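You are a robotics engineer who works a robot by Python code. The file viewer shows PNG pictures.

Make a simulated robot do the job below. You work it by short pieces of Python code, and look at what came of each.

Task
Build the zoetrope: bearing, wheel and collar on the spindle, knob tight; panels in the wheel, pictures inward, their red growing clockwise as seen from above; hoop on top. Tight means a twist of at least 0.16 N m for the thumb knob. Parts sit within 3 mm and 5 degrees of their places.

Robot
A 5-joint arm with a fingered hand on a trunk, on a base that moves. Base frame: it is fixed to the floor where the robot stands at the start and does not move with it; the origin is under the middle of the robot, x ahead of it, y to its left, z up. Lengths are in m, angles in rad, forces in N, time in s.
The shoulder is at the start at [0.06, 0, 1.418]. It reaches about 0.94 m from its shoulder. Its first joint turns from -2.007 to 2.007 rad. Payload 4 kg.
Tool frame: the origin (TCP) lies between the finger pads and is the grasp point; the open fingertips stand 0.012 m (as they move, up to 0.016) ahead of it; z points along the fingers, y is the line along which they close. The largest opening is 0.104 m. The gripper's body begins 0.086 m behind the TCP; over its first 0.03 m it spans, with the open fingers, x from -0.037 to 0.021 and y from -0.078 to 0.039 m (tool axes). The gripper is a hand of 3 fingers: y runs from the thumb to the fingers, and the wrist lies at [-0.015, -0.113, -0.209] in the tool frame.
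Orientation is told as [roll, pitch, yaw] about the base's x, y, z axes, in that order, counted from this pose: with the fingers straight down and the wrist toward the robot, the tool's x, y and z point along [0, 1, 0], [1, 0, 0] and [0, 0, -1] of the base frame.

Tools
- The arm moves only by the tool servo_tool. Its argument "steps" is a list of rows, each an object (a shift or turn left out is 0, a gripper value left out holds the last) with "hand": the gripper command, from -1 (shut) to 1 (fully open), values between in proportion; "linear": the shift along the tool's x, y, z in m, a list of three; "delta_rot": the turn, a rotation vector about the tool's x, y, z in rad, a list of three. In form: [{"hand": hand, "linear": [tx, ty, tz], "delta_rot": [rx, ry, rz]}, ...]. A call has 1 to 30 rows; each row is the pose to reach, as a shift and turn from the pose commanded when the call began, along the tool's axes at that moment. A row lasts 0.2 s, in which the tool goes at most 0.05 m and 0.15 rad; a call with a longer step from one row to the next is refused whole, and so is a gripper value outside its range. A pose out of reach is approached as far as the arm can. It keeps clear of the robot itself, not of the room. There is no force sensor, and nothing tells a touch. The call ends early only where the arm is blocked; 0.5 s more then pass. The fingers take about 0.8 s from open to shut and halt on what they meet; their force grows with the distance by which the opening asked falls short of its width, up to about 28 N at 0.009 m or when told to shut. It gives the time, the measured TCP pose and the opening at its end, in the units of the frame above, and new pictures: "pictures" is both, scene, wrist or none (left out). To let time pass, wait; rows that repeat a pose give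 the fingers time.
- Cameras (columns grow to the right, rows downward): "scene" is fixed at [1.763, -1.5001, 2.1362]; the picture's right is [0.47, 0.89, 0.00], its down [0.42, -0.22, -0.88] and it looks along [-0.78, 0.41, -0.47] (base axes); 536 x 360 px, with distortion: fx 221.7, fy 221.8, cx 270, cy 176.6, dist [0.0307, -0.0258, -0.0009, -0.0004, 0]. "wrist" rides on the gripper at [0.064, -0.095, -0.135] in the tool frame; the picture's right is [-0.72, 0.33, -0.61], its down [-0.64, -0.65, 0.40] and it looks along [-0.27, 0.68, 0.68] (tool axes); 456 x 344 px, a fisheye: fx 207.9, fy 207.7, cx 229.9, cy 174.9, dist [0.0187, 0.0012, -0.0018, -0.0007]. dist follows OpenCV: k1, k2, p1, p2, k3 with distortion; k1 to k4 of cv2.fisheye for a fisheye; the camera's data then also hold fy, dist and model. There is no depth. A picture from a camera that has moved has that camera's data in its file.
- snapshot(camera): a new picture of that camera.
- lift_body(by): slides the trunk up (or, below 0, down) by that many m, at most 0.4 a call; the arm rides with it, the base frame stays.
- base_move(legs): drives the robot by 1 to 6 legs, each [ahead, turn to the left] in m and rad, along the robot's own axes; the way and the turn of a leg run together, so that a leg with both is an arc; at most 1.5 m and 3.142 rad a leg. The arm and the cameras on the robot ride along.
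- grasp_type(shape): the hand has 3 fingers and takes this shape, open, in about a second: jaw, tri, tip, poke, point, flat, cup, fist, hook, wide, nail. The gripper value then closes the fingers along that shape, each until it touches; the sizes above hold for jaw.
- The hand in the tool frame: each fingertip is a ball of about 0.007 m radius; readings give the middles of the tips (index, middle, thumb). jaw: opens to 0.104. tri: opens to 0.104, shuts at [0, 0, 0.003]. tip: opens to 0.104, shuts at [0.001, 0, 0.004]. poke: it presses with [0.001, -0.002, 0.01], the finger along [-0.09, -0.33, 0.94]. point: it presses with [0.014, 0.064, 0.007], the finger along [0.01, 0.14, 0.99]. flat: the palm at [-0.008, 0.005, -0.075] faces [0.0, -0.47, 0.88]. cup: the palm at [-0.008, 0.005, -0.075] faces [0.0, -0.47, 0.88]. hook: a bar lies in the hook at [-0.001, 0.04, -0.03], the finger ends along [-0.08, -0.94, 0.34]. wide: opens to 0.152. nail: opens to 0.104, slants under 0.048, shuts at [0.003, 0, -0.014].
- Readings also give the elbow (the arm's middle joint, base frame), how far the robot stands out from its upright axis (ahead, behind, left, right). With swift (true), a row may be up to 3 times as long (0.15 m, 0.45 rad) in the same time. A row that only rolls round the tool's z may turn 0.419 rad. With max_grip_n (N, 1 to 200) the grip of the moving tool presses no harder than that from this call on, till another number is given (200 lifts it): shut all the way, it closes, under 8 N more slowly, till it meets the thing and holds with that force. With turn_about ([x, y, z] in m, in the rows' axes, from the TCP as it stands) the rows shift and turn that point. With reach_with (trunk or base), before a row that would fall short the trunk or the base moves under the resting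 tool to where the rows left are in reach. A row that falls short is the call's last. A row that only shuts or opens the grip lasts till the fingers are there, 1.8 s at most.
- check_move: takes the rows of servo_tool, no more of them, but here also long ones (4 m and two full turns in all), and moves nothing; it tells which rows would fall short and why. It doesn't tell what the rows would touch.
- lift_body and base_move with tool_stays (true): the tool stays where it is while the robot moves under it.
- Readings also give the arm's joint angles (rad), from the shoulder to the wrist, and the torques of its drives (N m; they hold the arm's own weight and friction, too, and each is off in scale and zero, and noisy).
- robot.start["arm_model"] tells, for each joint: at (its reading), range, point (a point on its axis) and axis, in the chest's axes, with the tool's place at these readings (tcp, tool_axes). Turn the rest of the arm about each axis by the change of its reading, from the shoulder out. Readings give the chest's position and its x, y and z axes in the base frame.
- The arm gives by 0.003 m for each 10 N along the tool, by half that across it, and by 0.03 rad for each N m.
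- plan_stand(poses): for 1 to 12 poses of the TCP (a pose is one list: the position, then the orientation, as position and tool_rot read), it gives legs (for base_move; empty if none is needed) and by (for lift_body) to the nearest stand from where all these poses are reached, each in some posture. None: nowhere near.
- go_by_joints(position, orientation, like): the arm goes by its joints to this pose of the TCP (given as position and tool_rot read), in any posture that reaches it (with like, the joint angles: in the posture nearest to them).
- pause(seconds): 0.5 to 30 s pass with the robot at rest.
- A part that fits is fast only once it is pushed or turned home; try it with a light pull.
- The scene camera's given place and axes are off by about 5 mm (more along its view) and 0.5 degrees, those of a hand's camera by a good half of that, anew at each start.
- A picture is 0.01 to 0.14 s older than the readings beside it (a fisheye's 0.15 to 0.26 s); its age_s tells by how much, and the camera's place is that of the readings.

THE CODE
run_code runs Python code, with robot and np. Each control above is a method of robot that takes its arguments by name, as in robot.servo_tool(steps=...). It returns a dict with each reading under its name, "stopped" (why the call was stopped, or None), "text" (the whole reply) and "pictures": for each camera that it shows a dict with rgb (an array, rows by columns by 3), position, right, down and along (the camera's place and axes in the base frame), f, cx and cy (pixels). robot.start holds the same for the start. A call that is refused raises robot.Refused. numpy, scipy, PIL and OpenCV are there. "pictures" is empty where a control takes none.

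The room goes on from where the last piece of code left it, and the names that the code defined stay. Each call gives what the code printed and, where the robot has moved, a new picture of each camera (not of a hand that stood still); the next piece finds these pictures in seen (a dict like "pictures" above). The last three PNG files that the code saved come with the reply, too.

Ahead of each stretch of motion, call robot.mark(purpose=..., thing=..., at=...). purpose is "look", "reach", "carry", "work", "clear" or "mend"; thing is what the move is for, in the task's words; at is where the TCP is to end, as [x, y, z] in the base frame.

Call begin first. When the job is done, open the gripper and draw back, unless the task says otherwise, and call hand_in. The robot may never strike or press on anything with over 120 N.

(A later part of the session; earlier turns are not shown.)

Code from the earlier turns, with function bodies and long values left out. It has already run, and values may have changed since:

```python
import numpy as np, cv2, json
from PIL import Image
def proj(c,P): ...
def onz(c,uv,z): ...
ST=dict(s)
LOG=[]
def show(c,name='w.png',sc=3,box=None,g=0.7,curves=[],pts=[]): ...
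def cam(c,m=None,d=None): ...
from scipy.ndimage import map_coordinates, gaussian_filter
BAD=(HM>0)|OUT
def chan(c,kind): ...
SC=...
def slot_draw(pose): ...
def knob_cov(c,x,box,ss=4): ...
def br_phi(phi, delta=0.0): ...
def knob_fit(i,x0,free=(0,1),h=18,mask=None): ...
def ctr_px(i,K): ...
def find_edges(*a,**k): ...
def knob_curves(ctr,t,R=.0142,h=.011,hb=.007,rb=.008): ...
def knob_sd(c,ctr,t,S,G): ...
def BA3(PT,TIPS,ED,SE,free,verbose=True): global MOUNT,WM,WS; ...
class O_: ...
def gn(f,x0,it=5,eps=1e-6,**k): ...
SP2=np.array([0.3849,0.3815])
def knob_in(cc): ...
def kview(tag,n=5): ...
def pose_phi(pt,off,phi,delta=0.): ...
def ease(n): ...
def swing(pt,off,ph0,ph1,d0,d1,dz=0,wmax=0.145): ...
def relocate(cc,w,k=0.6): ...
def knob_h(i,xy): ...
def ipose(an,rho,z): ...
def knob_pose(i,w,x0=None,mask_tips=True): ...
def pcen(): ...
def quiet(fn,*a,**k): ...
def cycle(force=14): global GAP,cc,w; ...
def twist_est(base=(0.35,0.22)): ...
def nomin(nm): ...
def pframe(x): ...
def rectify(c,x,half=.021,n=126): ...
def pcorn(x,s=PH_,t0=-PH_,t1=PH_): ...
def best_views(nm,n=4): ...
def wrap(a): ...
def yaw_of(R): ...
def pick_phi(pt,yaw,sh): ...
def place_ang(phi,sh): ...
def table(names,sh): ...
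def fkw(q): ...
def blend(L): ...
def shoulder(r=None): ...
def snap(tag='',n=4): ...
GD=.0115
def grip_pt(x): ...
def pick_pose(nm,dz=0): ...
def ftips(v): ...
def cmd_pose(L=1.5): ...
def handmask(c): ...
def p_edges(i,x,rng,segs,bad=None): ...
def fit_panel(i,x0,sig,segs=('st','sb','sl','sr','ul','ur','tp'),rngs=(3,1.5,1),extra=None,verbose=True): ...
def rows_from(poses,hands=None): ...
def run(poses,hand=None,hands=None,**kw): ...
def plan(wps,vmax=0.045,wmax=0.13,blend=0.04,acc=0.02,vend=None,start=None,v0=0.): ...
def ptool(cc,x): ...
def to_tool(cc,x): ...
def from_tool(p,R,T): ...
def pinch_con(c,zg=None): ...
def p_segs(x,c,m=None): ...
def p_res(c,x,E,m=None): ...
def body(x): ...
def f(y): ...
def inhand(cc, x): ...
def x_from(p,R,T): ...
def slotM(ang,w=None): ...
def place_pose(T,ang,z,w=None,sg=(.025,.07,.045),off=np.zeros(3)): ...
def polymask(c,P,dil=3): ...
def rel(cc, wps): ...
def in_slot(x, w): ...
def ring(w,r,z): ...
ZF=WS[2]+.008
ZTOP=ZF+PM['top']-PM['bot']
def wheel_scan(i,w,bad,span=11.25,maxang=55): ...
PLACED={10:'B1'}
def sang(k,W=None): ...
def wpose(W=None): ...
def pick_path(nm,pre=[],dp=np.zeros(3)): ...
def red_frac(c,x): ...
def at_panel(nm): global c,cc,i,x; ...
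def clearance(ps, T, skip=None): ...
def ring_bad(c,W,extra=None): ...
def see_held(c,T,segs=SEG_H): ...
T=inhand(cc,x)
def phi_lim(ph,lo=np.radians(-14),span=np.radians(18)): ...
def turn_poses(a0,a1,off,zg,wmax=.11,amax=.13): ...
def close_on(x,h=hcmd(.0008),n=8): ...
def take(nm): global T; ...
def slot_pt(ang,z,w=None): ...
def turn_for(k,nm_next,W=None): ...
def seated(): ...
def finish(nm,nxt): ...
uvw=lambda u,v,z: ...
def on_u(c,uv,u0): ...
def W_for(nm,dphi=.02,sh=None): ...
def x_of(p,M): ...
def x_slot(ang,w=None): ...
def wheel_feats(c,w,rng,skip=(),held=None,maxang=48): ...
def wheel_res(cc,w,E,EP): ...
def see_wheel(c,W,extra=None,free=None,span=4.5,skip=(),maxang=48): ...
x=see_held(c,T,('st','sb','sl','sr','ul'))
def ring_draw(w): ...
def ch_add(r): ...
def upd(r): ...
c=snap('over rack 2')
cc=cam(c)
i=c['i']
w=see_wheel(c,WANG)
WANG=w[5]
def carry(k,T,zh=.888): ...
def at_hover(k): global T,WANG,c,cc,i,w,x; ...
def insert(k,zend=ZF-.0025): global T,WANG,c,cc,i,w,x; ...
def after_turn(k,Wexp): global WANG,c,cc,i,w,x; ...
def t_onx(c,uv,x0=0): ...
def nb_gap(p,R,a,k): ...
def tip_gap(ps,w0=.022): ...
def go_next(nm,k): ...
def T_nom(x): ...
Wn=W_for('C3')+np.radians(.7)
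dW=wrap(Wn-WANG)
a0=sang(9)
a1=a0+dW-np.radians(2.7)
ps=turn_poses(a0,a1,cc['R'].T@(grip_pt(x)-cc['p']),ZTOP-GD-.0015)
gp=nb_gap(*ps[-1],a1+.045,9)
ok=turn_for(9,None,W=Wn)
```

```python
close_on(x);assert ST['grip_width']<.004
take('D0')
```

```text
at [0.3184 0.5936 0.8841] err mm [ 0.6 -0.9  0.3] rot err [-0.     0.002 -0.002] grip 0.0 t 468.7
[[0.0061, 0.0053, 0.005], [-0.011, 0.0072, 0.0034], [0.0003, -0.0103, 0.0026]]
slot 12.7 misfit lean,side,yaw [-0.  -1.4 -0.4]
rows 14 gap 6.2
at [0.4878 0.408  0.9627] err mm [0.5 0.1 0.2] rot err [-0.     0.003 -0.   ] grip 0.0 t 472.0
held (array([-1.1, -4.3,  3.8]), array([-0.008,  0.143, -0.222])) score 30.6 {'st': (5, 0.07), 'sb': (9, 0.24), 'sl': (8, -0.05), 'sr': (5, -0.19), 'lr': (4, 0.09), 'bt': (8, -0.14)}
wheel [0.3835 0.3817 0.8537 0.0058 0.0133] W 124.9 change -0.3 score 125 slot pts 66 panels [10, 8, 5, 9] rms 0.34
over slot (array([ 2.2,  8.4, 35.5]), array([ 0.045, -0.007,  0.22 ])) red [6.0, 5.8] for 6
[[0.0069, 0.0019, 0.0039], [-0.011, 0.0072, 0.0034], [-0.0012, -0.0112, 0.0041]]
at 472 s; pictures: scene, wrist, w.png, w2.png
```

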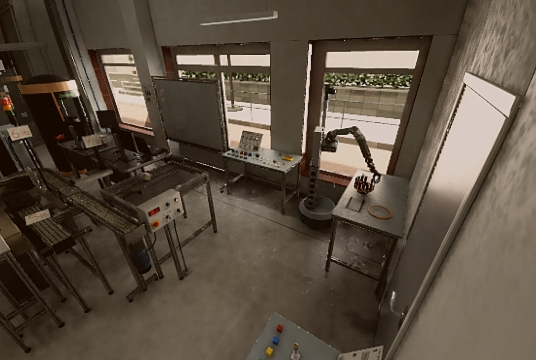

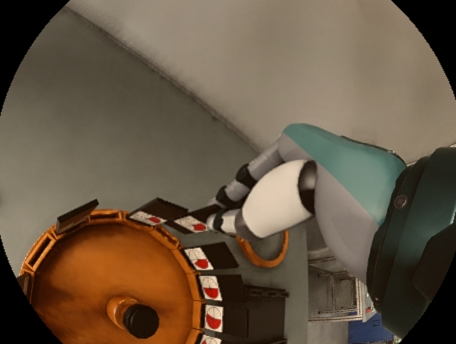

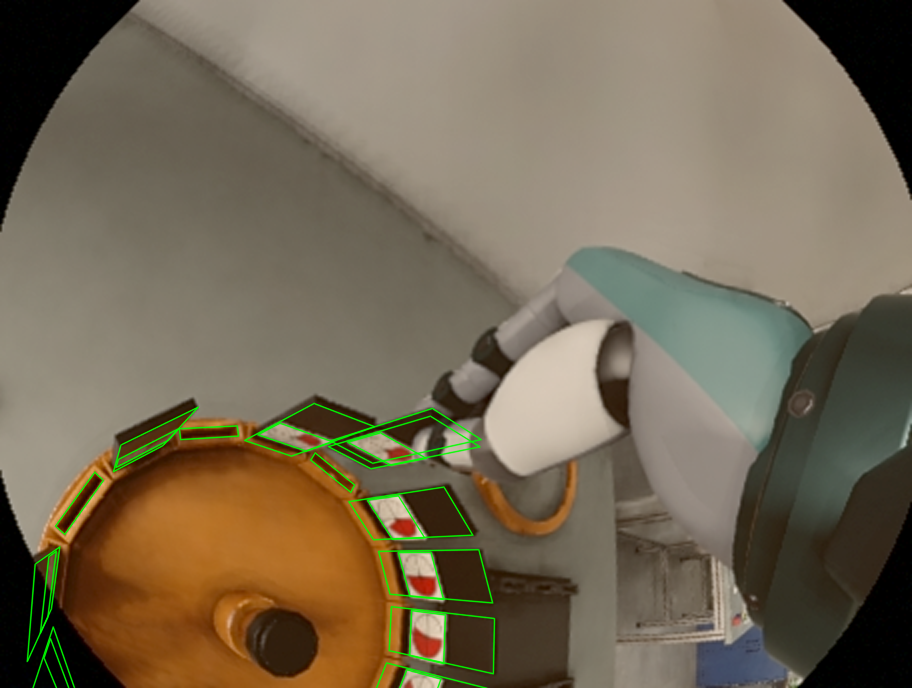

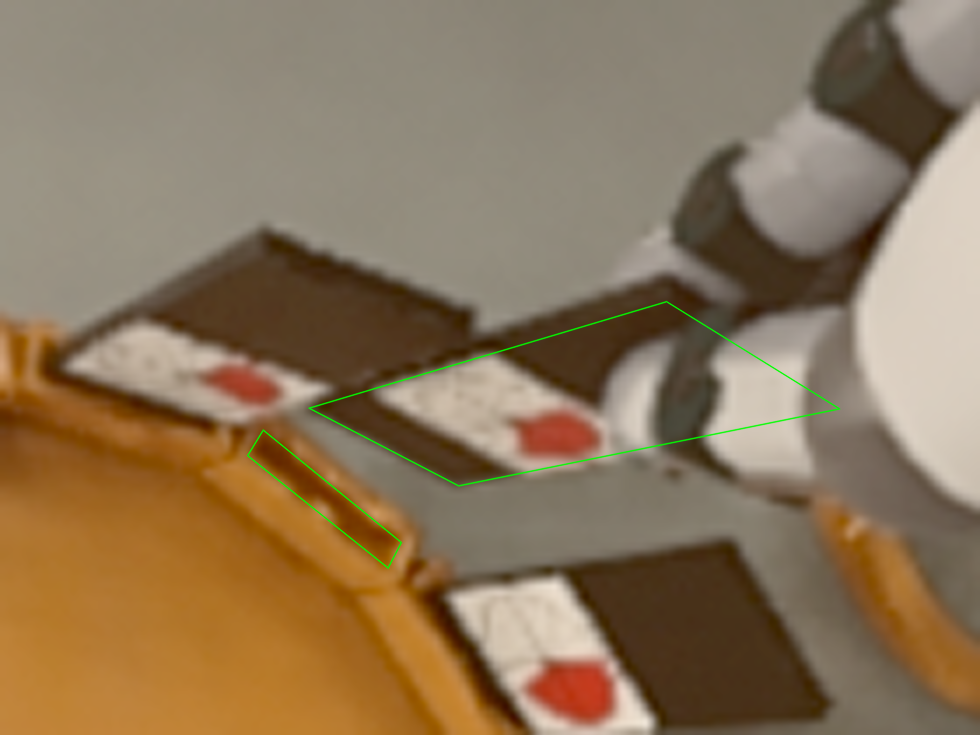

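```python
a=sang(6);g,b_,r_,e=place_pose(T,a,.885,w,sg=(.025,.04,.075),off=.002*np.array([np.cos(a),np.sin(a),0]));print(np.degrees(e),(g-cc['p'])*1e3)
ps=plan(rel(cc,[(g,b_,r_)]),vmax=.006,wmax=.04,acc=.004,vend=.003);print(len(ps),clearance(ps,T,'D0'))
run(ps,max_grip_n=3);at_hover(6);print(ST['fingertips'])
```

```text
[0.2739 3.1744 8.1468] [-1.7636 -7.1883 -3.3004]
4 4.9
at [0.4852 0.3998 0.9584] err mm [-0.3 -0.8 -0.8] rot err [-0.001  0.003  0.001] grip 0.0 t 473.1
held (array([-0.9, -4.5,  3.9]), array([ 0.018,  0.15 , -0.189])) score 35.5 {'st': (6, 0.01), 'sb': (9, 0.02), 'sl': (8, -0.05), 'sr': (7, -0.11), 'lr': (5, -0.0), 'bt': (8, -0.02)}
wheel [0.3817 0.3816 0.8537 0.0098 0.0222] W 124.2 change -0.7 score 123 slot pts 60 panels [10, 8, 5, 9] rms 0.36
over slot (array([ 1. ,  0.7, 32.5]), array([-0.013,  0.056,  0.122])) red [6.0, 5.8] for 6
[[0.006, 0.0024, 0.0039], [-0.0108, 0.0072, 0.0046], [-0.0002, -0.0107, 0.0032]]
at 473 s; pictures: scene, wrist, w.png, w2.png
```

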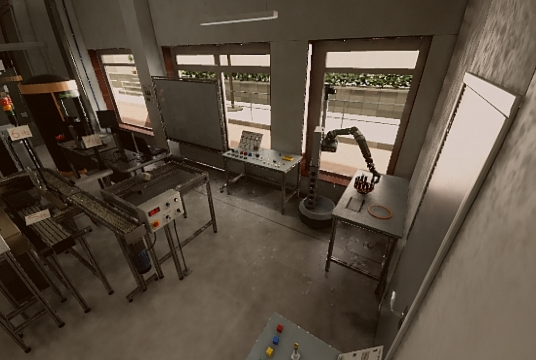

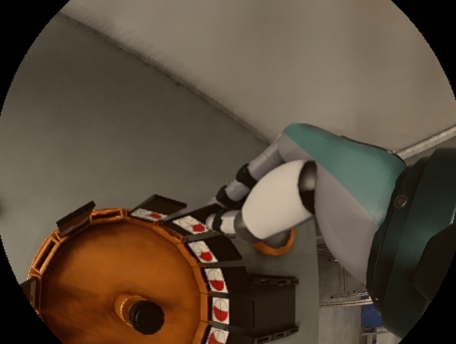

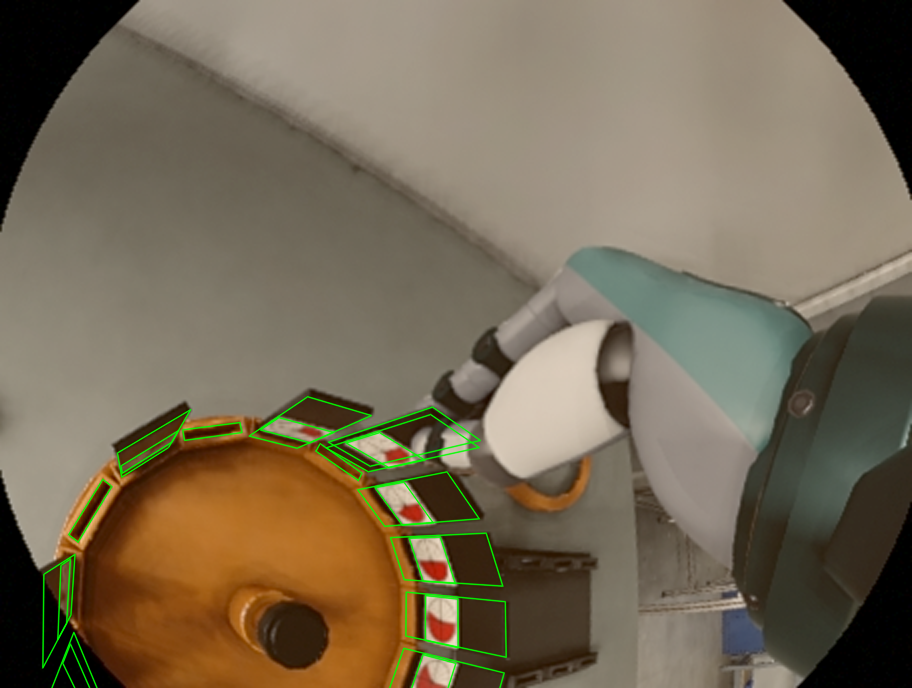

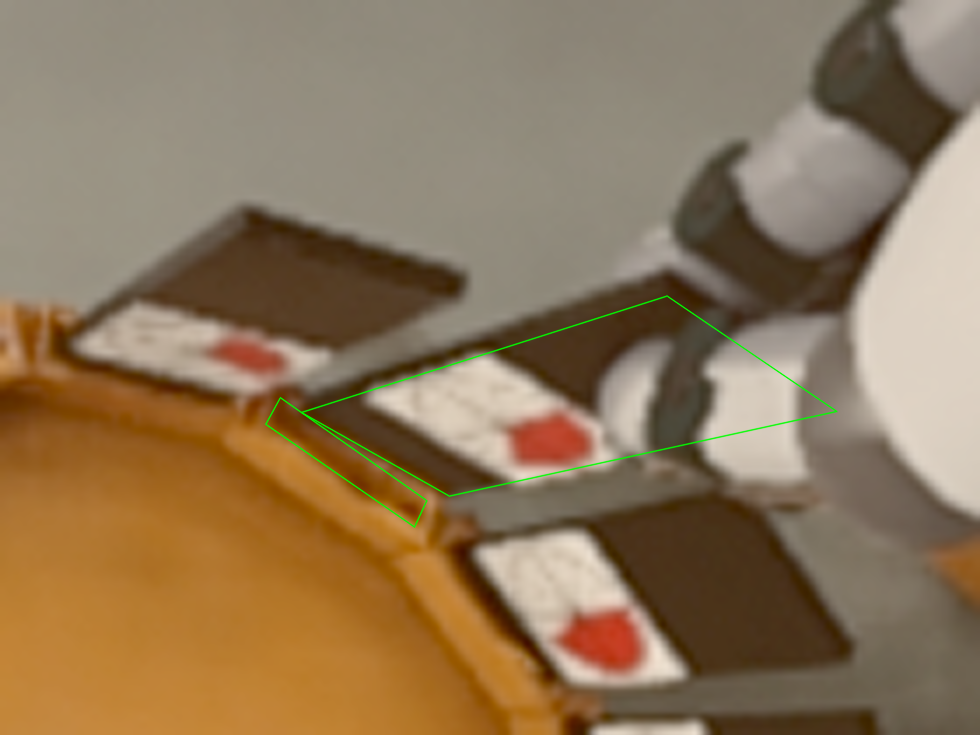

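```python
def knob_xy(c,p0=np.r_[SP2,.9175]):
    cc=cam(c);im=chan(c,'red');u=proj(cc,p0);Y,X=np.mgrid[:344,:456];m=(np.hypot(X-u[0],Y-u[1])<30)&(gaussian_filter(im,.7)<.11)
    n,lab=cv2.connectedComponents(m.astype(np.uint8));m=lab==lab[int(round(u[1])),int(round(u[0]))];m=cv2.morphologyEx(m.astype(np.uint8),cv2.MORPH_CLOSE,np.ones((5,5),np.uint8))>0
    return onz(cc,[X[m].mean(),Y[m].mean()],.912),m.sum()
for j in range(len(LOG)):
    if LOG[j]['tag'] in('hover 15','hover 13','hover 11','hover 9','hover 7','hover 6','in 11','in 9'): print(j,LOG[j]['tag'],*knob_xy(LOG[j]))
print(in_slot(x,w));w_=see_wheel(c,WANG,x,span=1.5,skip=(6,));print(in_slot(x,w_))
show(cc,'w.png',14,(148,205,218,255),g=.7,curves=[slot_draw(w_)[(-5)%16]]);show(cc,'w2.png',14,(148,205,218,255),g=.7)
```

```text
109 hover 15 [0.3872 0.3817 0.912 ] 1196
113 hover 13 [0.3887 0.3803 0.912 ] 1179
117 hover 11 [0.3853 0.3823 0.912 ] 1045
118 in 11 [0.3851 0.3823 0.912 ] 1292
121 hover 9 [0.3874 0.3807 0.912 ] 1103
122 in 9 [0.3859 0.381  0.912 ] 1453
125 hover 7 [0.388 0.38  0.912] 1235
128 hover 6 [0.3857 0.3816 0.912 ] 1146
129 hover 6 [0.3851 0.3813 0.912 ] 1168
(array([ 1. ,  0.7, 32.5]), array([-0.013,  0.056,  0.122]))
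wheel [0.3821 0.3816 0.8534 0.0109 0.0075] W 124.3 change 0.1 score 114 slot pts 47 panels [10, 8, 5, 9] rms 0.35
(array([ 0.8,  0.7, 31.4]), array([-0.027,  0.059,  0.12 ]))
at 473 s; pictures: w.png, w2.png
```

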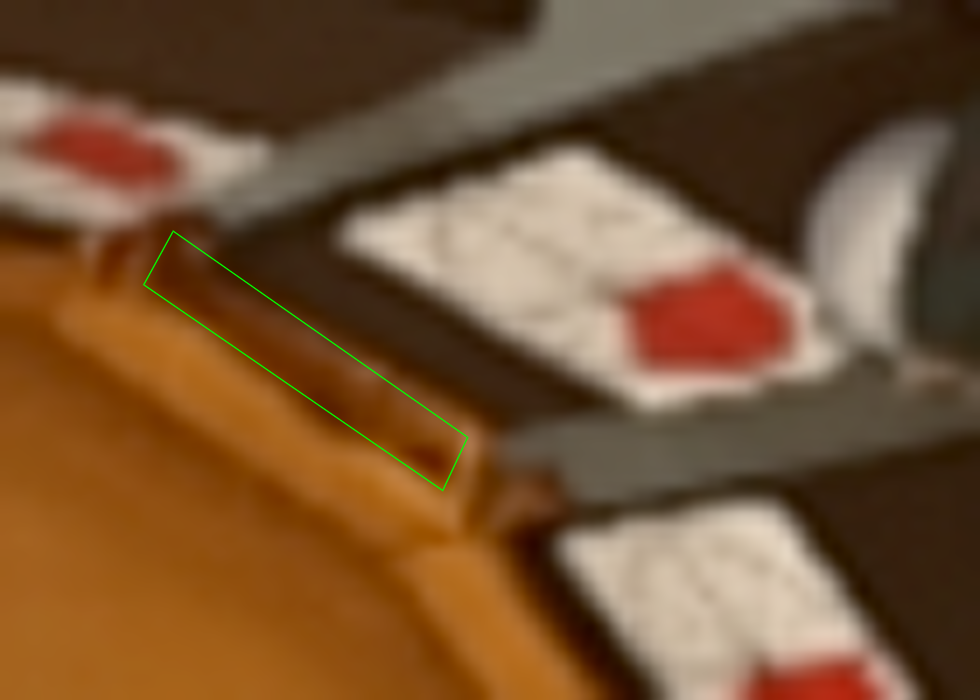

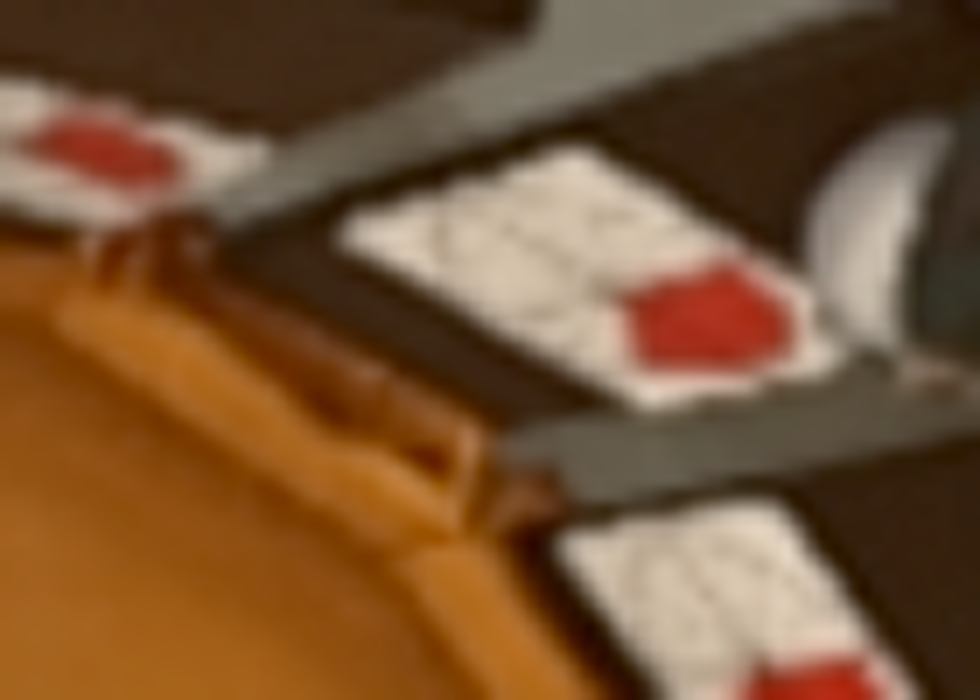

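```python
def insert(k,zend=ZF-.0025,sg=(.025,.055,.05),dr=0.,vmax=.008):
    global c,cc,i,x,w,WANG,T
    a=sang(k);z1=min(.8835,(cc['p']+cc['R']@T[0])[2]-.003)
    g,b_,r_,e=place_pose(T,a,z1,w,sg=sg,off=dr*np.array([np.cos(a),np.sin(a),0]));print('shift',np.round((g-cc['p'])*1e3,1),'misfit',np.round(np.degrees(e),1))
    ps=plan(rel(cc,[(g,b_,r_),(g+[0,0,zend-z1],b_,r_)]),vmax=vmax,wmax=.06,acc=.006,blend=.003,vend=.004)
    run(ps);c=snap('in %d'%k);cc=cam(c);i=c['i'];c['tq']=ST['joint torques']
    x=see_held(c,T,('st','sb','sl','sr','ul'));T=inhand(cc,x);w=see_wheel(c,WANG,x,span=3,skip=(k,));WANG=w[5]
    print('in slot',in_slot(x,w),ST['joint torques'],ST['fingertips'])
    show(cc,'w2.png',7,(120,165,260,270),g=.55)
insert(6,sg=(.025,.045,.06),dr=.0005,vmax=.006);print(seated())
```

```text
shift [-1.2 -2.6 -3. ] misfit [0.2 4.2 5.2]
at [0.4848 0.3977 0.9346] err mm [ 0.5 -0.4  1.5] rot err [-0.001 -0.001 -0.001] grip 0.0 t 474.6
held (array([ 0.1, -2.3,  3.8]), array([ 0.038,  0.079, -0.057])) score 36.1 {'st': (8, 0.0), 'sb': (9, 0.01), 'sl': (8, -0.03), 'sr': (8, -0.06), 'ul': (7, -0.02)}
wheel [0.3842 0.3815 0.8544 0.0042 0.0261] W 122.8 change -1.5 score 120 slot pts 46 panels [10, 8, 5, 9] rms 0.3
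in slot (array([-0.8,  0.4,  7.7]), array([-0.005,  0.009, -0.018])) [0.94, -21.92, 0.29, -6.17, -0.02, -0.28, 0.18] [[0.006, 0.0024, 0.0039], [-0.0108, 0.0072, 0.0046], [0.0014, -0.0071, 0.0023]]
True
at 475 s; pictures: scene, wrist, w2.png
```

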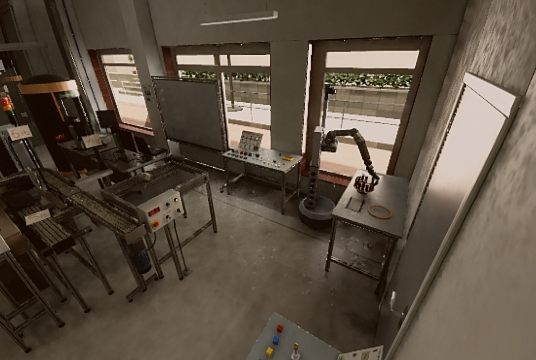

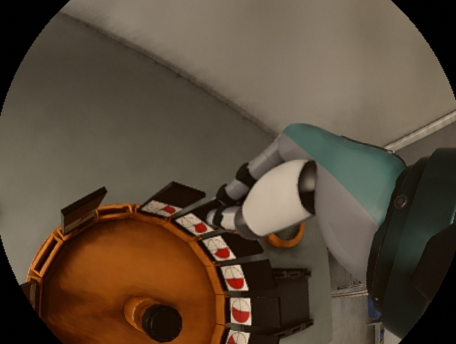

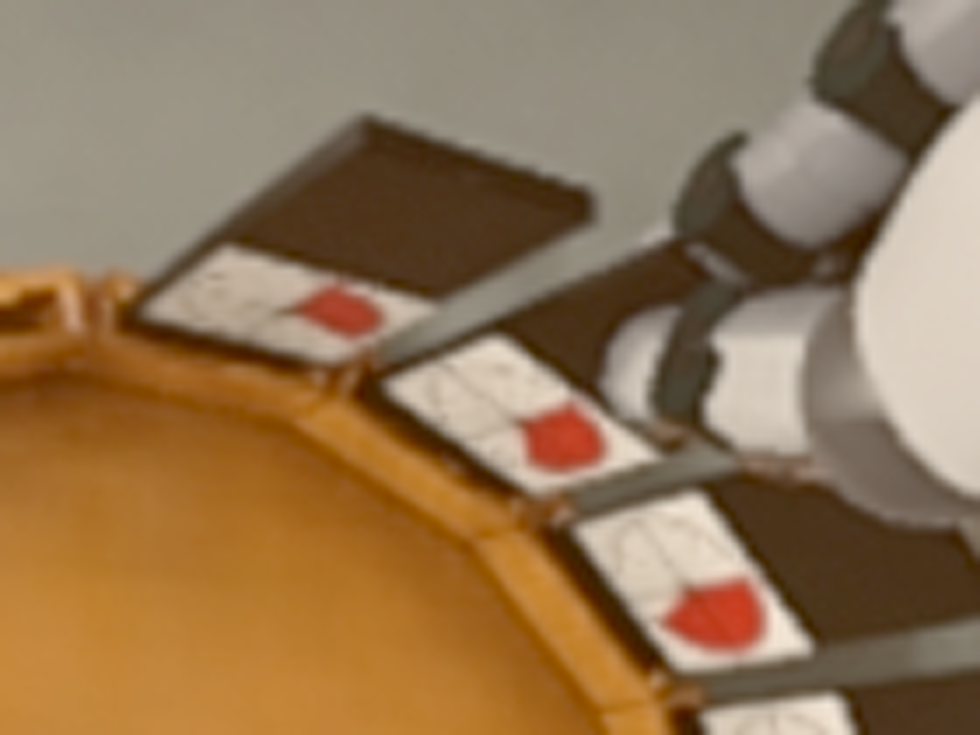

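```python
PLACED[6]='D0'
ok=turn_for(6,'D3');assert ok;Image.open('w.png').resize((912,688)).save('w3.png')
go_next('D3',6)
```

```text
turn [ 10.3 -56.4] rows 14 end yaw -44.6 d0 [ 0.002 -0.002 -0.001 -0.002  0.085]
at [0.4387 0.2964 0.9328] err mm [-0.  -1.3 -0.5] rot err [ 0.001 -0.003 -0.002] grip 0.0 t 478.5
wheel [ 0.3844  0.3803  0.8526  0.0227 -0.0112] W 58.7 change -0.1 score 147 slot pts 48 panels [8, 5, 3, 1, 16, 9] rms 0.39
in slot (array([0.7, 0.1, 8.5]), array([-0.006,  0.042, -0.009])) in tool (array([ 0.3, -1.5,  2.7]), array([-0.033, -0.49 ,  0.166])) [[0.0063, 0.001, 0.0032], [-0.011, 0.0055, 0.0032], [0.0001, -0.0093, 0.0038]]
rows 16 gap 7.5
at [0.2333 0.7374 0.8838] err mm [ 0.2 -1.3 -0.3] rot err [-0.002 -0.001  0.001] grip 0.0216 t 483.5
panel d [-0.3 -1.  -0.1] [ 0.006  0.006 -0.   ] {'st': (3, np.float64(0.04)), 'sb': (7, np.float64(0.03)), 'sl': (8, np.float64(0.0))}
in tool (array([-0.5, -2. ,  3.1]), array([-0.007, -0.108, -0.004])) red [11.1, 11.0] expected 4
at 483 s; pictures: scene, wrist, w3.png, w.png
```

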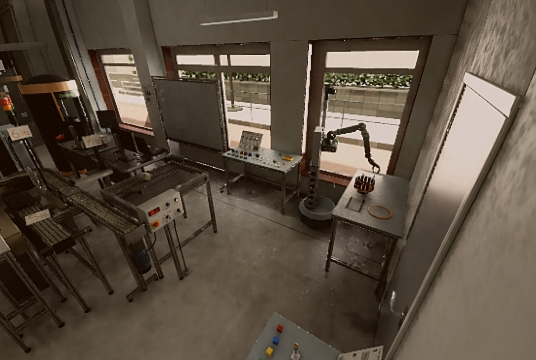

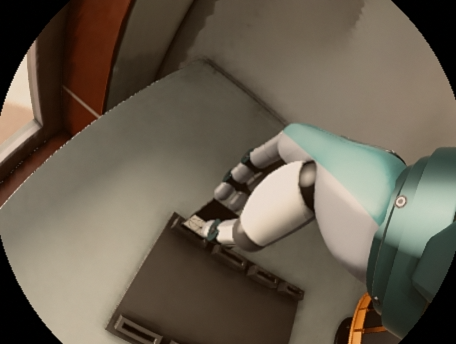

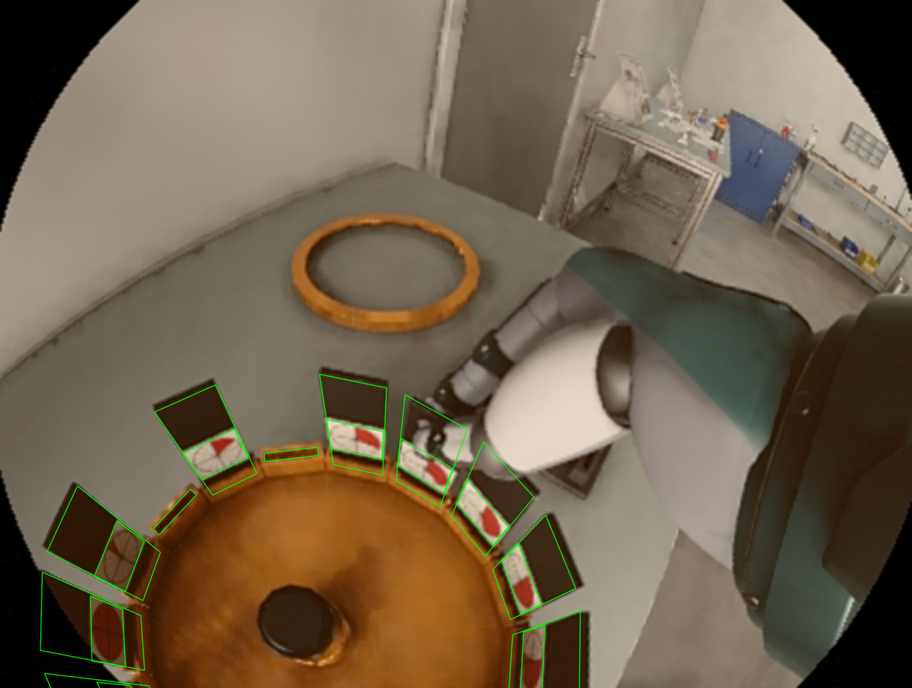

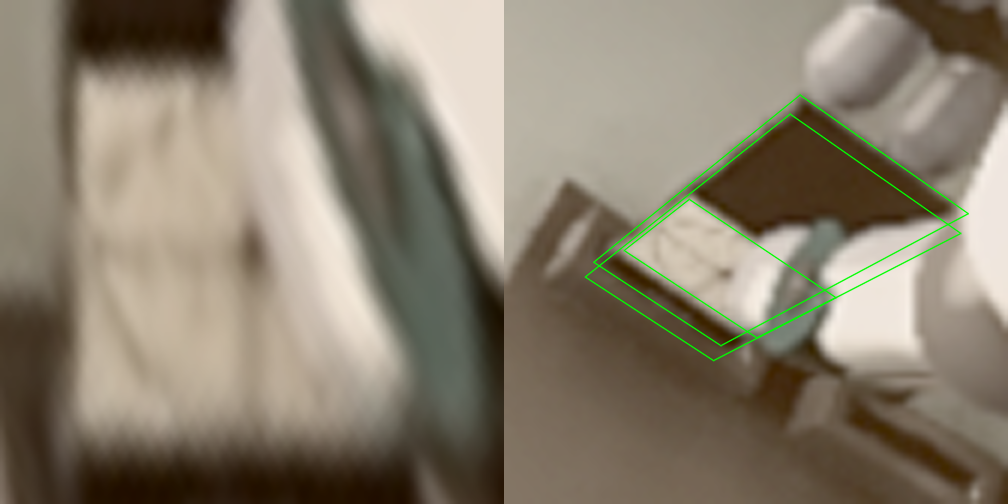

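```python
close_on(x);assert ST['grip_width']<.004
take('D3')
```

```text
at [0.2337 0.7377 0.8839] err mm [ 0.6 -1.  -0.2] rot err [-0.002 -0.001  0.001] grip 0.0001 t 484.8
[[0.0061, 0.0069, 0.0041], [-0.0111, 0.0063, 0.0039], [-0.0001, -0.0087, 0.0032]]
slot -8.8 misfit lean,side,yaw [-0.   0.6  0.2]
rows 19 gap 6.7
at [0.4902 0.3649 0.9627] err mm [ 0.9 -0.2 -0.1] rot err [ 0.     0.001 -0.001] grip 0.0001 t 488.9
held (array([-0.9, -1.7,  3.5]), array([ 0.04 , -0.102,  0.108])) score 35.9 {'st': (4, 0.03), 'sb': (9, 0.1), 'sl': (8, -0.07), 'sr': (7, -0.08), 'lr': (5, -0.1), 'bt': (8, -0.04)}
wheel [0.3839 0.3817 0.8523 0.0088 0.0122] W 57.7 change -1.0 score 105 slot pts 39 panels [3, 7, 6] rms 0.42
over slot (array([ 1.3,  8.7, 36.7]), array([ 0.013, -0.002, -0.1  ])) red [3.7, 3.6] for 4
[[0.0061, 0.0069, 0.0041], [-0.0109, 0.0049, 0.0042], [0.0004, -0.0078, 0.003]]
at 489 s; pictures: scene, wrist, w.png, w2.png
```

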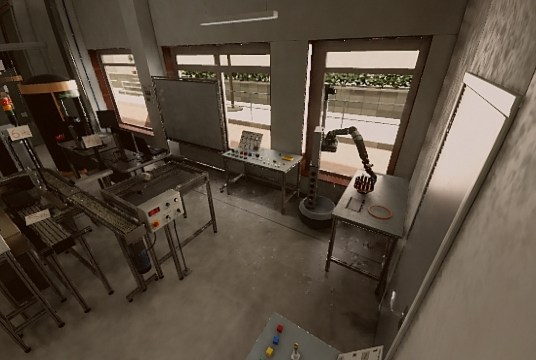

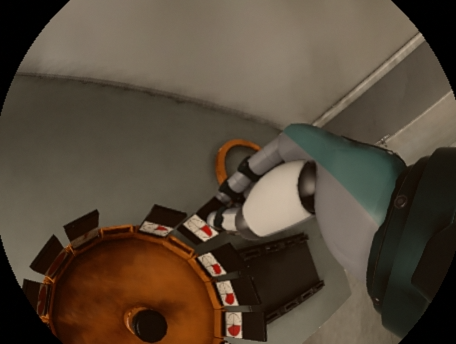

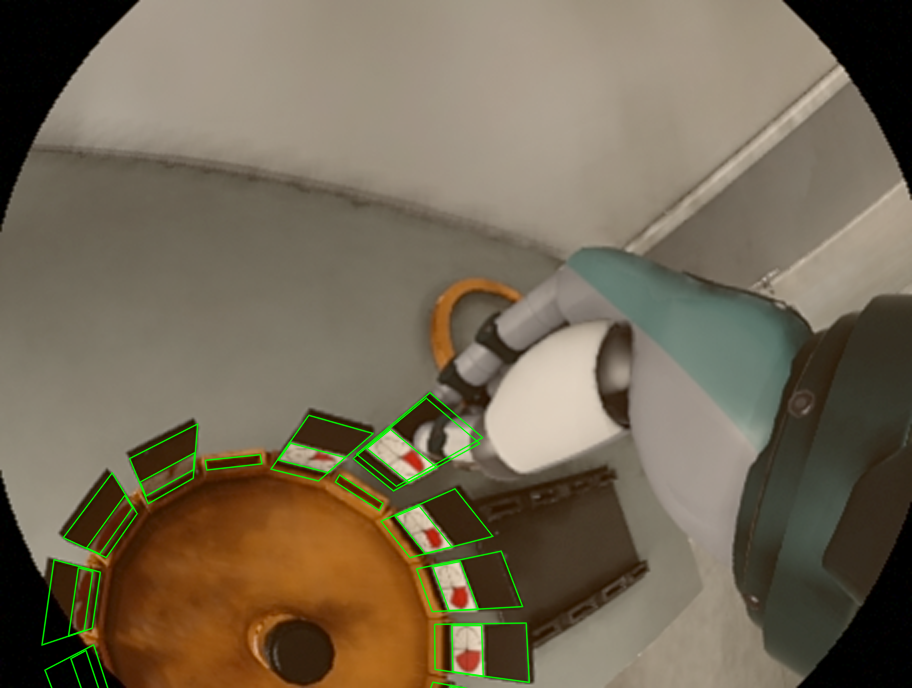

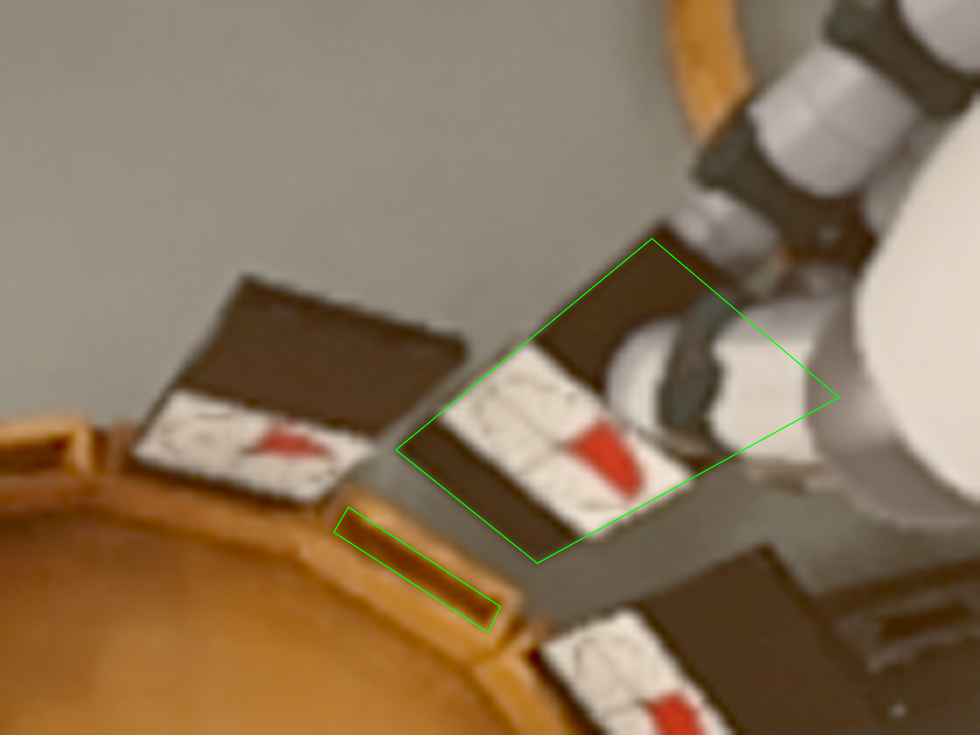

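```python
finish('D3','C1')
```

```text
shift [-7.5  4.1 -4.2] misfit [ 0.1 -3.1 -1.8]
at [0.4821 0.3688 0.9342] err mm [ 0.4 -0.4  0.9] rot err [ 0.003 -0.    -0.005] grip 0.0001 t 490.4
held (array([-0.9, -1.7,  3.8]), array([ 0.022, -0.109,  0.088])) score 32.0 {'st': (4, 0.01), 'sb': (9, 0.02), 'sl': (8, -0.04), 'sr': (7, -0.04), 'ul': (7, -0.0)}
wheel [0.3841 0.3812 0.8533 0.0058 0.0199] W 58.3 change 0.6 score 100 slot pts 24 panels [3, 1, 7, 6] rms 0.44
in slot (array([-1.1,  0.9,  8.1]), array([ 0.027, -0.053, -0.029])) [0.46, -22.46, 0.04, -5.95, -0.04, -0.47, 0.27] [[0.0061, 0.0069, 0.0041], [-0.0109, 0.0049, 0.0042], [0.0004, -0.0078, 0.003]]
turn [ -9.2 -42.3] rows 8 end yaw -37.6 d0 [-0.001  0.003 -0.001 -0.026 -0.072]
at [0.4574 0.3133 0.9343] err mm [-0.1 -1.3  0.4] rot err [ 0.002  0.002 -0.003] grip 0.0001 t 492.6
wheel [0.384  0.3801 0.8527 0.018  0.0062] W 28.5 change 0.7 score 132 slot pts 23 panels [3, 1, 16, 14, 15, 7, 6] rms 0.39
in slot (array([0.8, 0.6, 8.5]), array([ 0.015,  0.069, -0.005])) in tool (array([-0.8, -1.6,  3.7]), array([-0.008, -0.368,  0.026])) [[0.0061, 0.0069, 0.0041], [-0.0112, 0.0067, 0.0046], [0.0001, -0.0096, 0.0029]]
rows 15 gap 8.5
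at [0.1867 0.5803 0.8836] err mm [ 0.6 -1.3 -0.4] rot err [-0.003  0.001  0.002] grip 0.0185 t 497.4
panel d [-0.   0.2 -0.1] [ 0.003  0.01  -0.001] {'st': (5, np.float64(0.01)), 'sb': (9, np.float64(0.04)), 'sl': (8, np.float64(0.0))}
in tool (array([ 0.2, -1.8,  3.2]), array([-0.013,  0.041,  0.001])) red [1.8, 1.6] expected 2
at 497 s; pictures: scene, wrist, w2.png, w3.png, w.png
```

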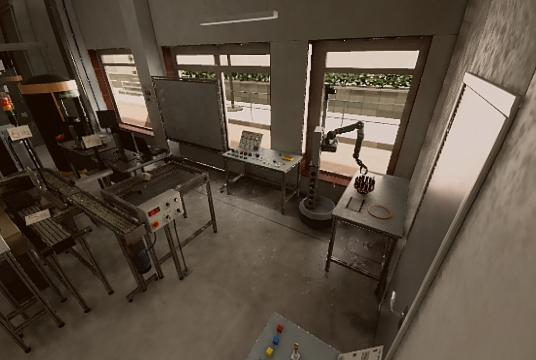

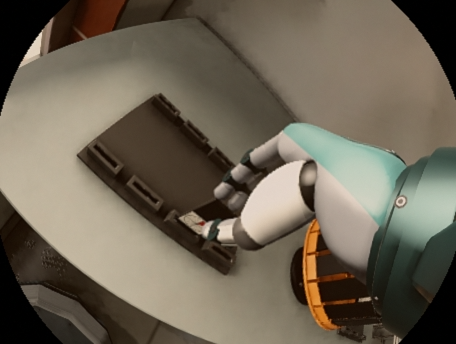

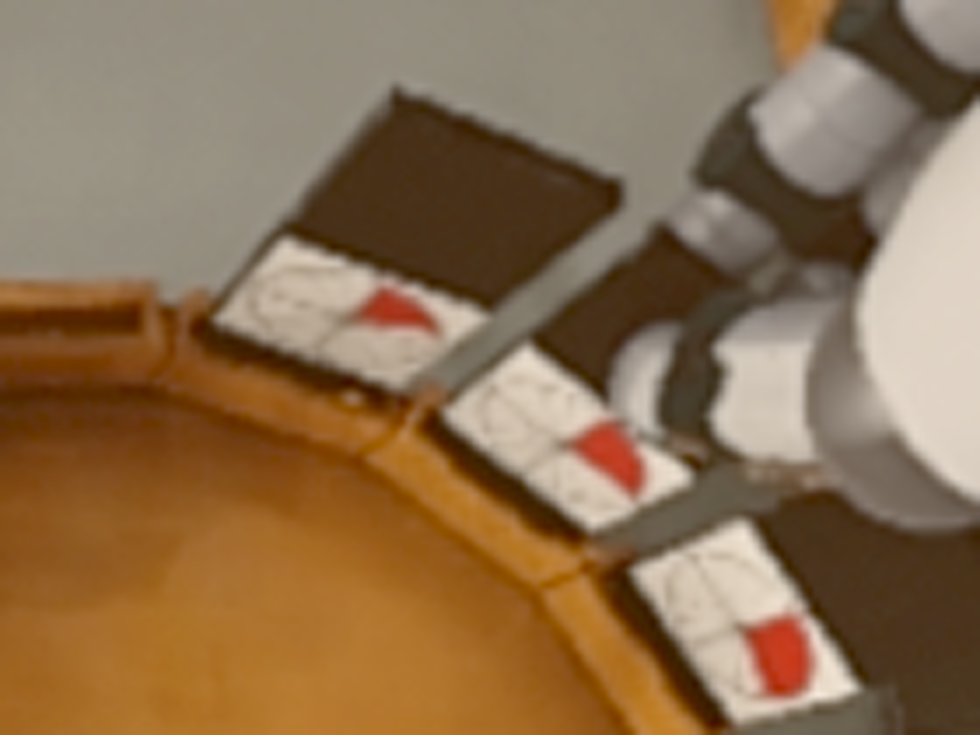

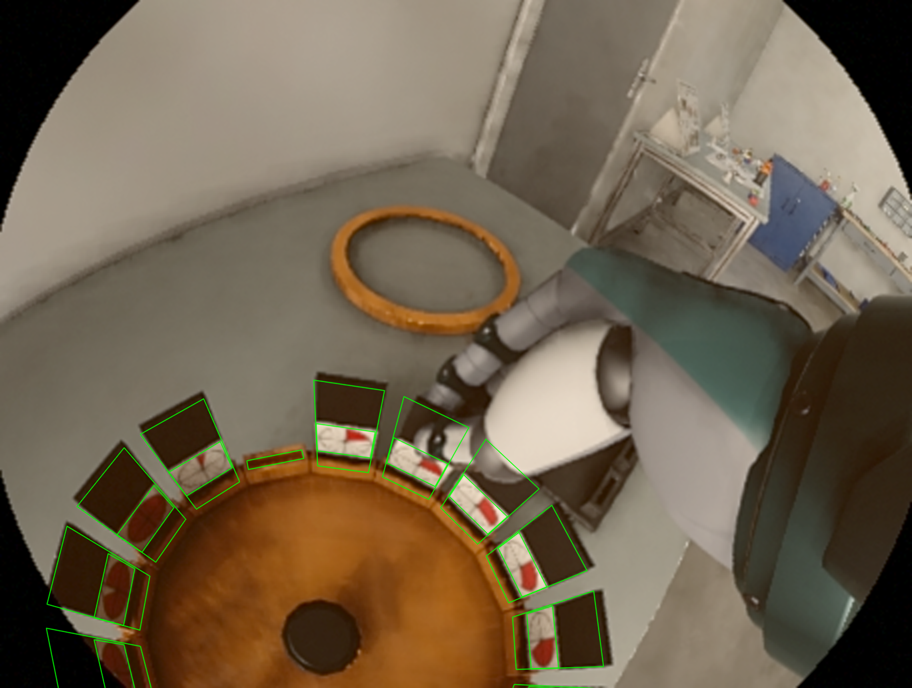

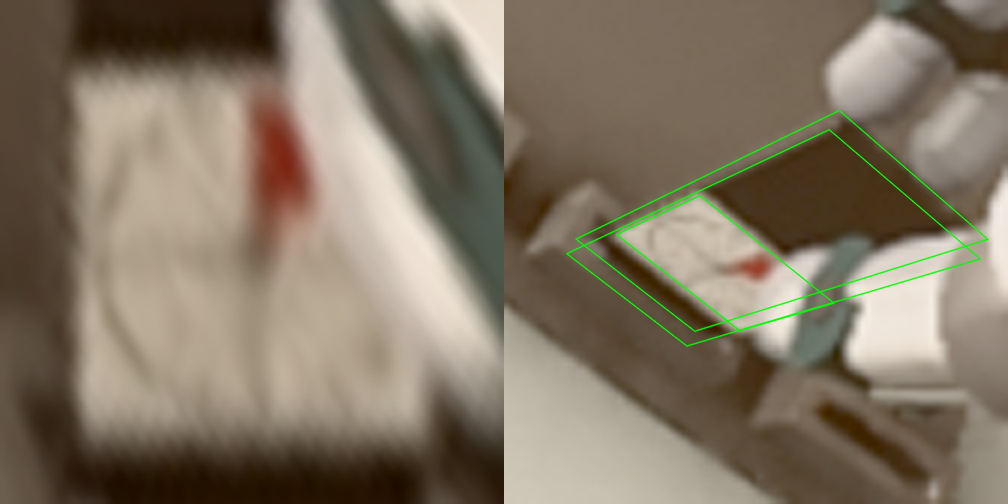

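```python
close_on(x);assert ST['grip_width']<.004
take('C1')
```

```text
at [0.187  0.5803 0.8836] err mm [ 0.8 -1.3 -0.3] rot err [-0.003 -0.     0.002] grip 0.0022 t 498.7
[[0.0061, 0.0073, 0.0032], [-0.0108, 0.0076, 0.0037], [0.0008, -0.0068, 0.0022]]
slot 6.0 misfit lean,side,yaw [-0.  -0.3 -0.1]
rows 17 gap 7.1
at [0.4905 0.3928 0.9635] err mm [ 0.7 -1.2  0.9] rot err [-0.004  0.004  0.003] grip 0.0022 t 502.4
held (array([-0.9, -0.1,  3.7]), array([ 0.055,  0.019, -0.003])) score 38.7 {'st': (5, 0.05), 'sb': (9, 0.16), 'sl': (8, -0.04), 'sr': (8, -0.04), 'lr': (5, 0.0), 'bt': (8, -0.08)}
wheel [0.3829 0.3822 0.8524 0.0177 0.01  ] W 28.4 change -0.1 score 87 slot pts 19 panels [5, 1, 6, 4] rms 0.41
over slot (array([-4.2,  9.9, 37.8]), array([-0.01 , -0.062, -0.006])) red [1.9, 1.7] for 2
[[0.0061, 0.0073, 0.0032], [-0.0108, 0.0076, 0.0037], [0.0008, -0.0068, 0.0022]]
at 502 s; pictures: scene, wrist, w.png, w2.png
```

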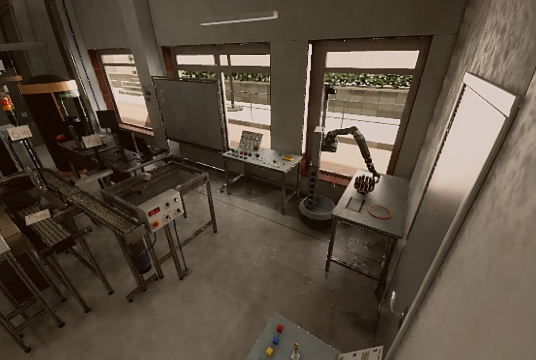

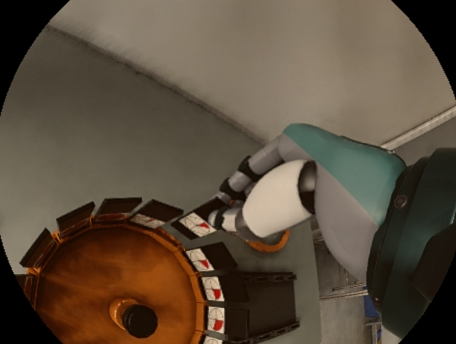

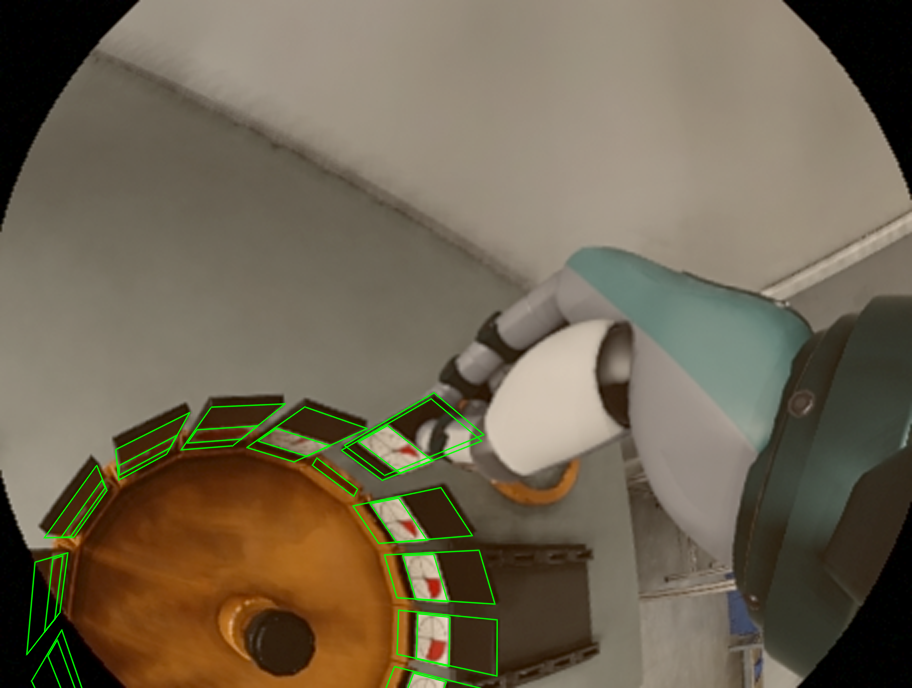

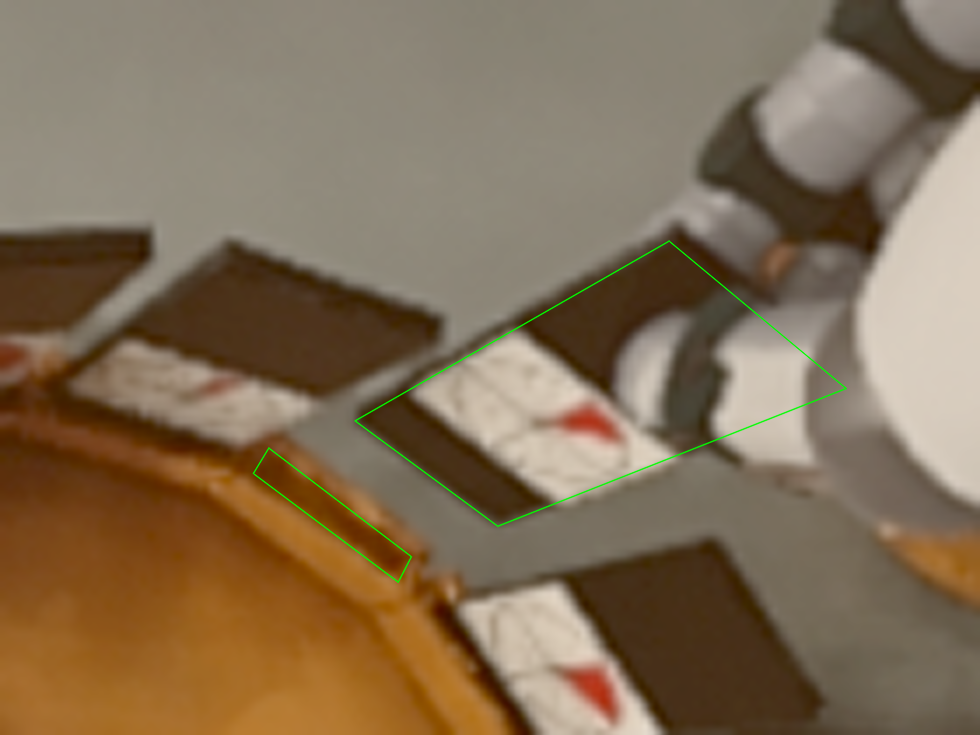

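```python
insert(2,dr=.0005);print(seated())
```

```text
shift [-10.5   2.2  -5.6] misfit [-0.  -2.5 -1.5]
at [0.4801 0.3958 0.9331] err mm [ 0.8 -0.4  1.4] rot err [-0.004  0.001  0.003] grip 0.0022 t 504.1
held (array([-1.1, -0.1,  3.8]), array([ 0.037,  0.013, -0.043])) score 33.1 {'st': (6, -0.01), 'sb': (9, 0.01), 'sl': (8, -0.02), 'sr': (7, -0.04), 'ul': (7, -0.02)}
wheel [ 0.3853  0.3811  0.8527 -0.0151  0.0194] W 29.3 change 0.9 score 99 slot pts 0 panels [5, 1, 16, 6, 4] rms 0.32
in slot (array([-0.6, -0.1,  7.8]), array([ 0.033, -0.02 , -0.001])) [0.44, -20.89, 0.17, -5.55, -0.03, -0.15, 0.16] [[0.0061, 0.0076, 0.0032], [-0.0108, 0.0076, 0.0037], [-0.0006, -0.0063, 0.0028]]
True
at 504 s; pictures: scene, wrist, w2.png
```

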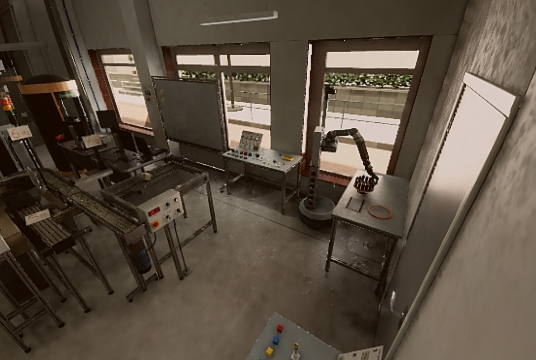

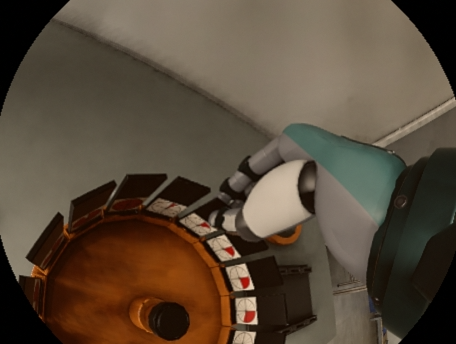

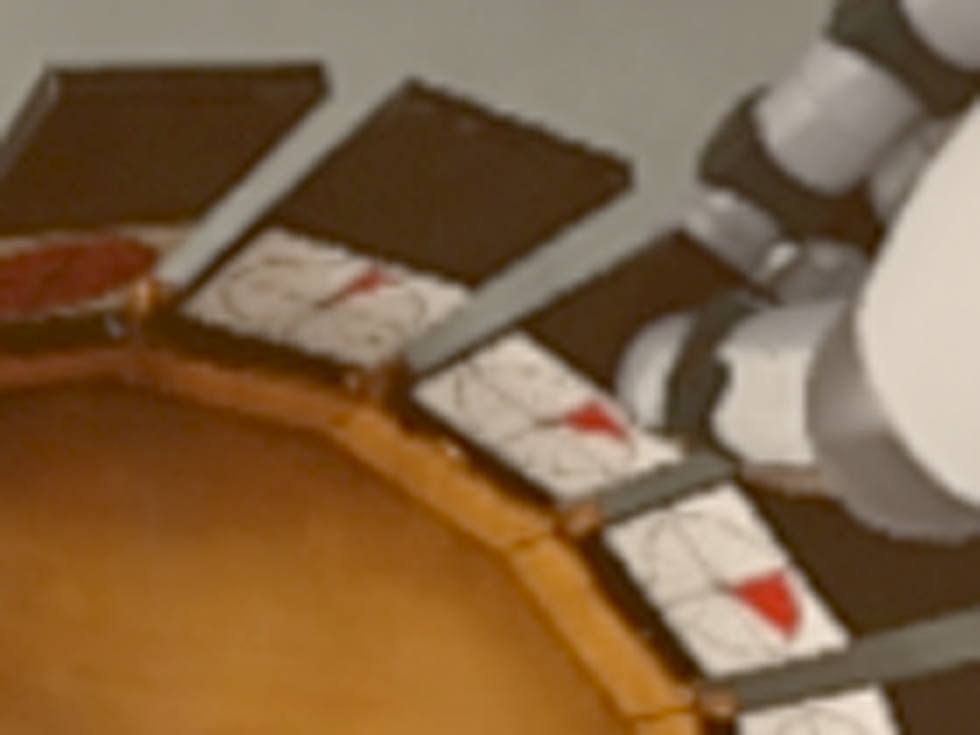

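```python
PLACED[2]='C1'
HC=np.array([SC['hx'],SC['hy'],SC['hz']])
cir=lambda o,r,z,n=73:np.array([[o[0]+r*np.cos(t),o[1]+r*np.sin(t),z] for t in np.linspace(0,2*np.pi,n)])
L=[]
for j in range(len(LOG)):
    cj=cam(LOG[j]);P=cir(HC,.099,.81,25)[:-1];u=proj(cj,P);ok=(u[:,0]>3)&(u[:,0]<452)&(u[:,1]>3)&(u[:,1]<340)&(np.hypot(u[:,0]-230,u[:,1]-175)<222)
    ok[ok]&=~BAD[u[ok,1].astype(int),u[ok,0].astype(int)]
    d=np.linalg.norm(P-cj['position'],axis=1)
    if ok.sum()>3: L.append((round(float(d[ok].min()),3),j,LOG[j]['tag'],int(ok.sum()),round(float(cj['position'][2]),2)))
L.sort();print(L[:22])
for n,j in enumerate((29,27)): show(cam(LOG[j]),'w%d.png'%(n+2),3,g=.7)
show(cam(LOG[23]),'w.png',3,g=.7)
```

```text
[(0.075, 30, 'knob gripped', 7, 0.88), (0.076, 29, 'at knob', 7, 0.88), (0.17, 5, 'at bearing', 12, 0.95), (0.17, 6, 'bearing gripped', 12, 0.95), (0.171, 7, 'bearing gripped 2', 12, 0.95), (0.193, 28, 'tip shape', 6, 1.0), (0.194, 27, 'over knob', 6, 1.0), (0.212, 23, 'collar gripped', 11, 0.95), (0.22, 8, 'bearing lifted', 15, 1.01), (0.234, 4, 'over bearing', 16, 1.02), (0.241, 22, 'over collar', 14, 0.99), (0.247, 87, 'at B0', 24, 0.99), (0.258, 67, 'atB1', 16, 1.0), (0.259, 68, 'gripB1', 16, 1.0), (0.275, 99, 'at B2', 11, 1.01), (0.29, 65, 'over B1', 18, 1.03), (0.29, 66, 'hoverB1', 18, 1.03), (0.293, 16, 'wheel gripped', 6, 0.96), (0.307, 82, 'at B3', 6, 1.01), (0.307, 83, 'grip B3', 6, 1.01), (0.327, 15, 'over wheel', 8, 1.04), (0.336, 95, 'at A0', 24, 0.98)]
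at 504 s; pictures: w2.png, w3.png, w.png
```

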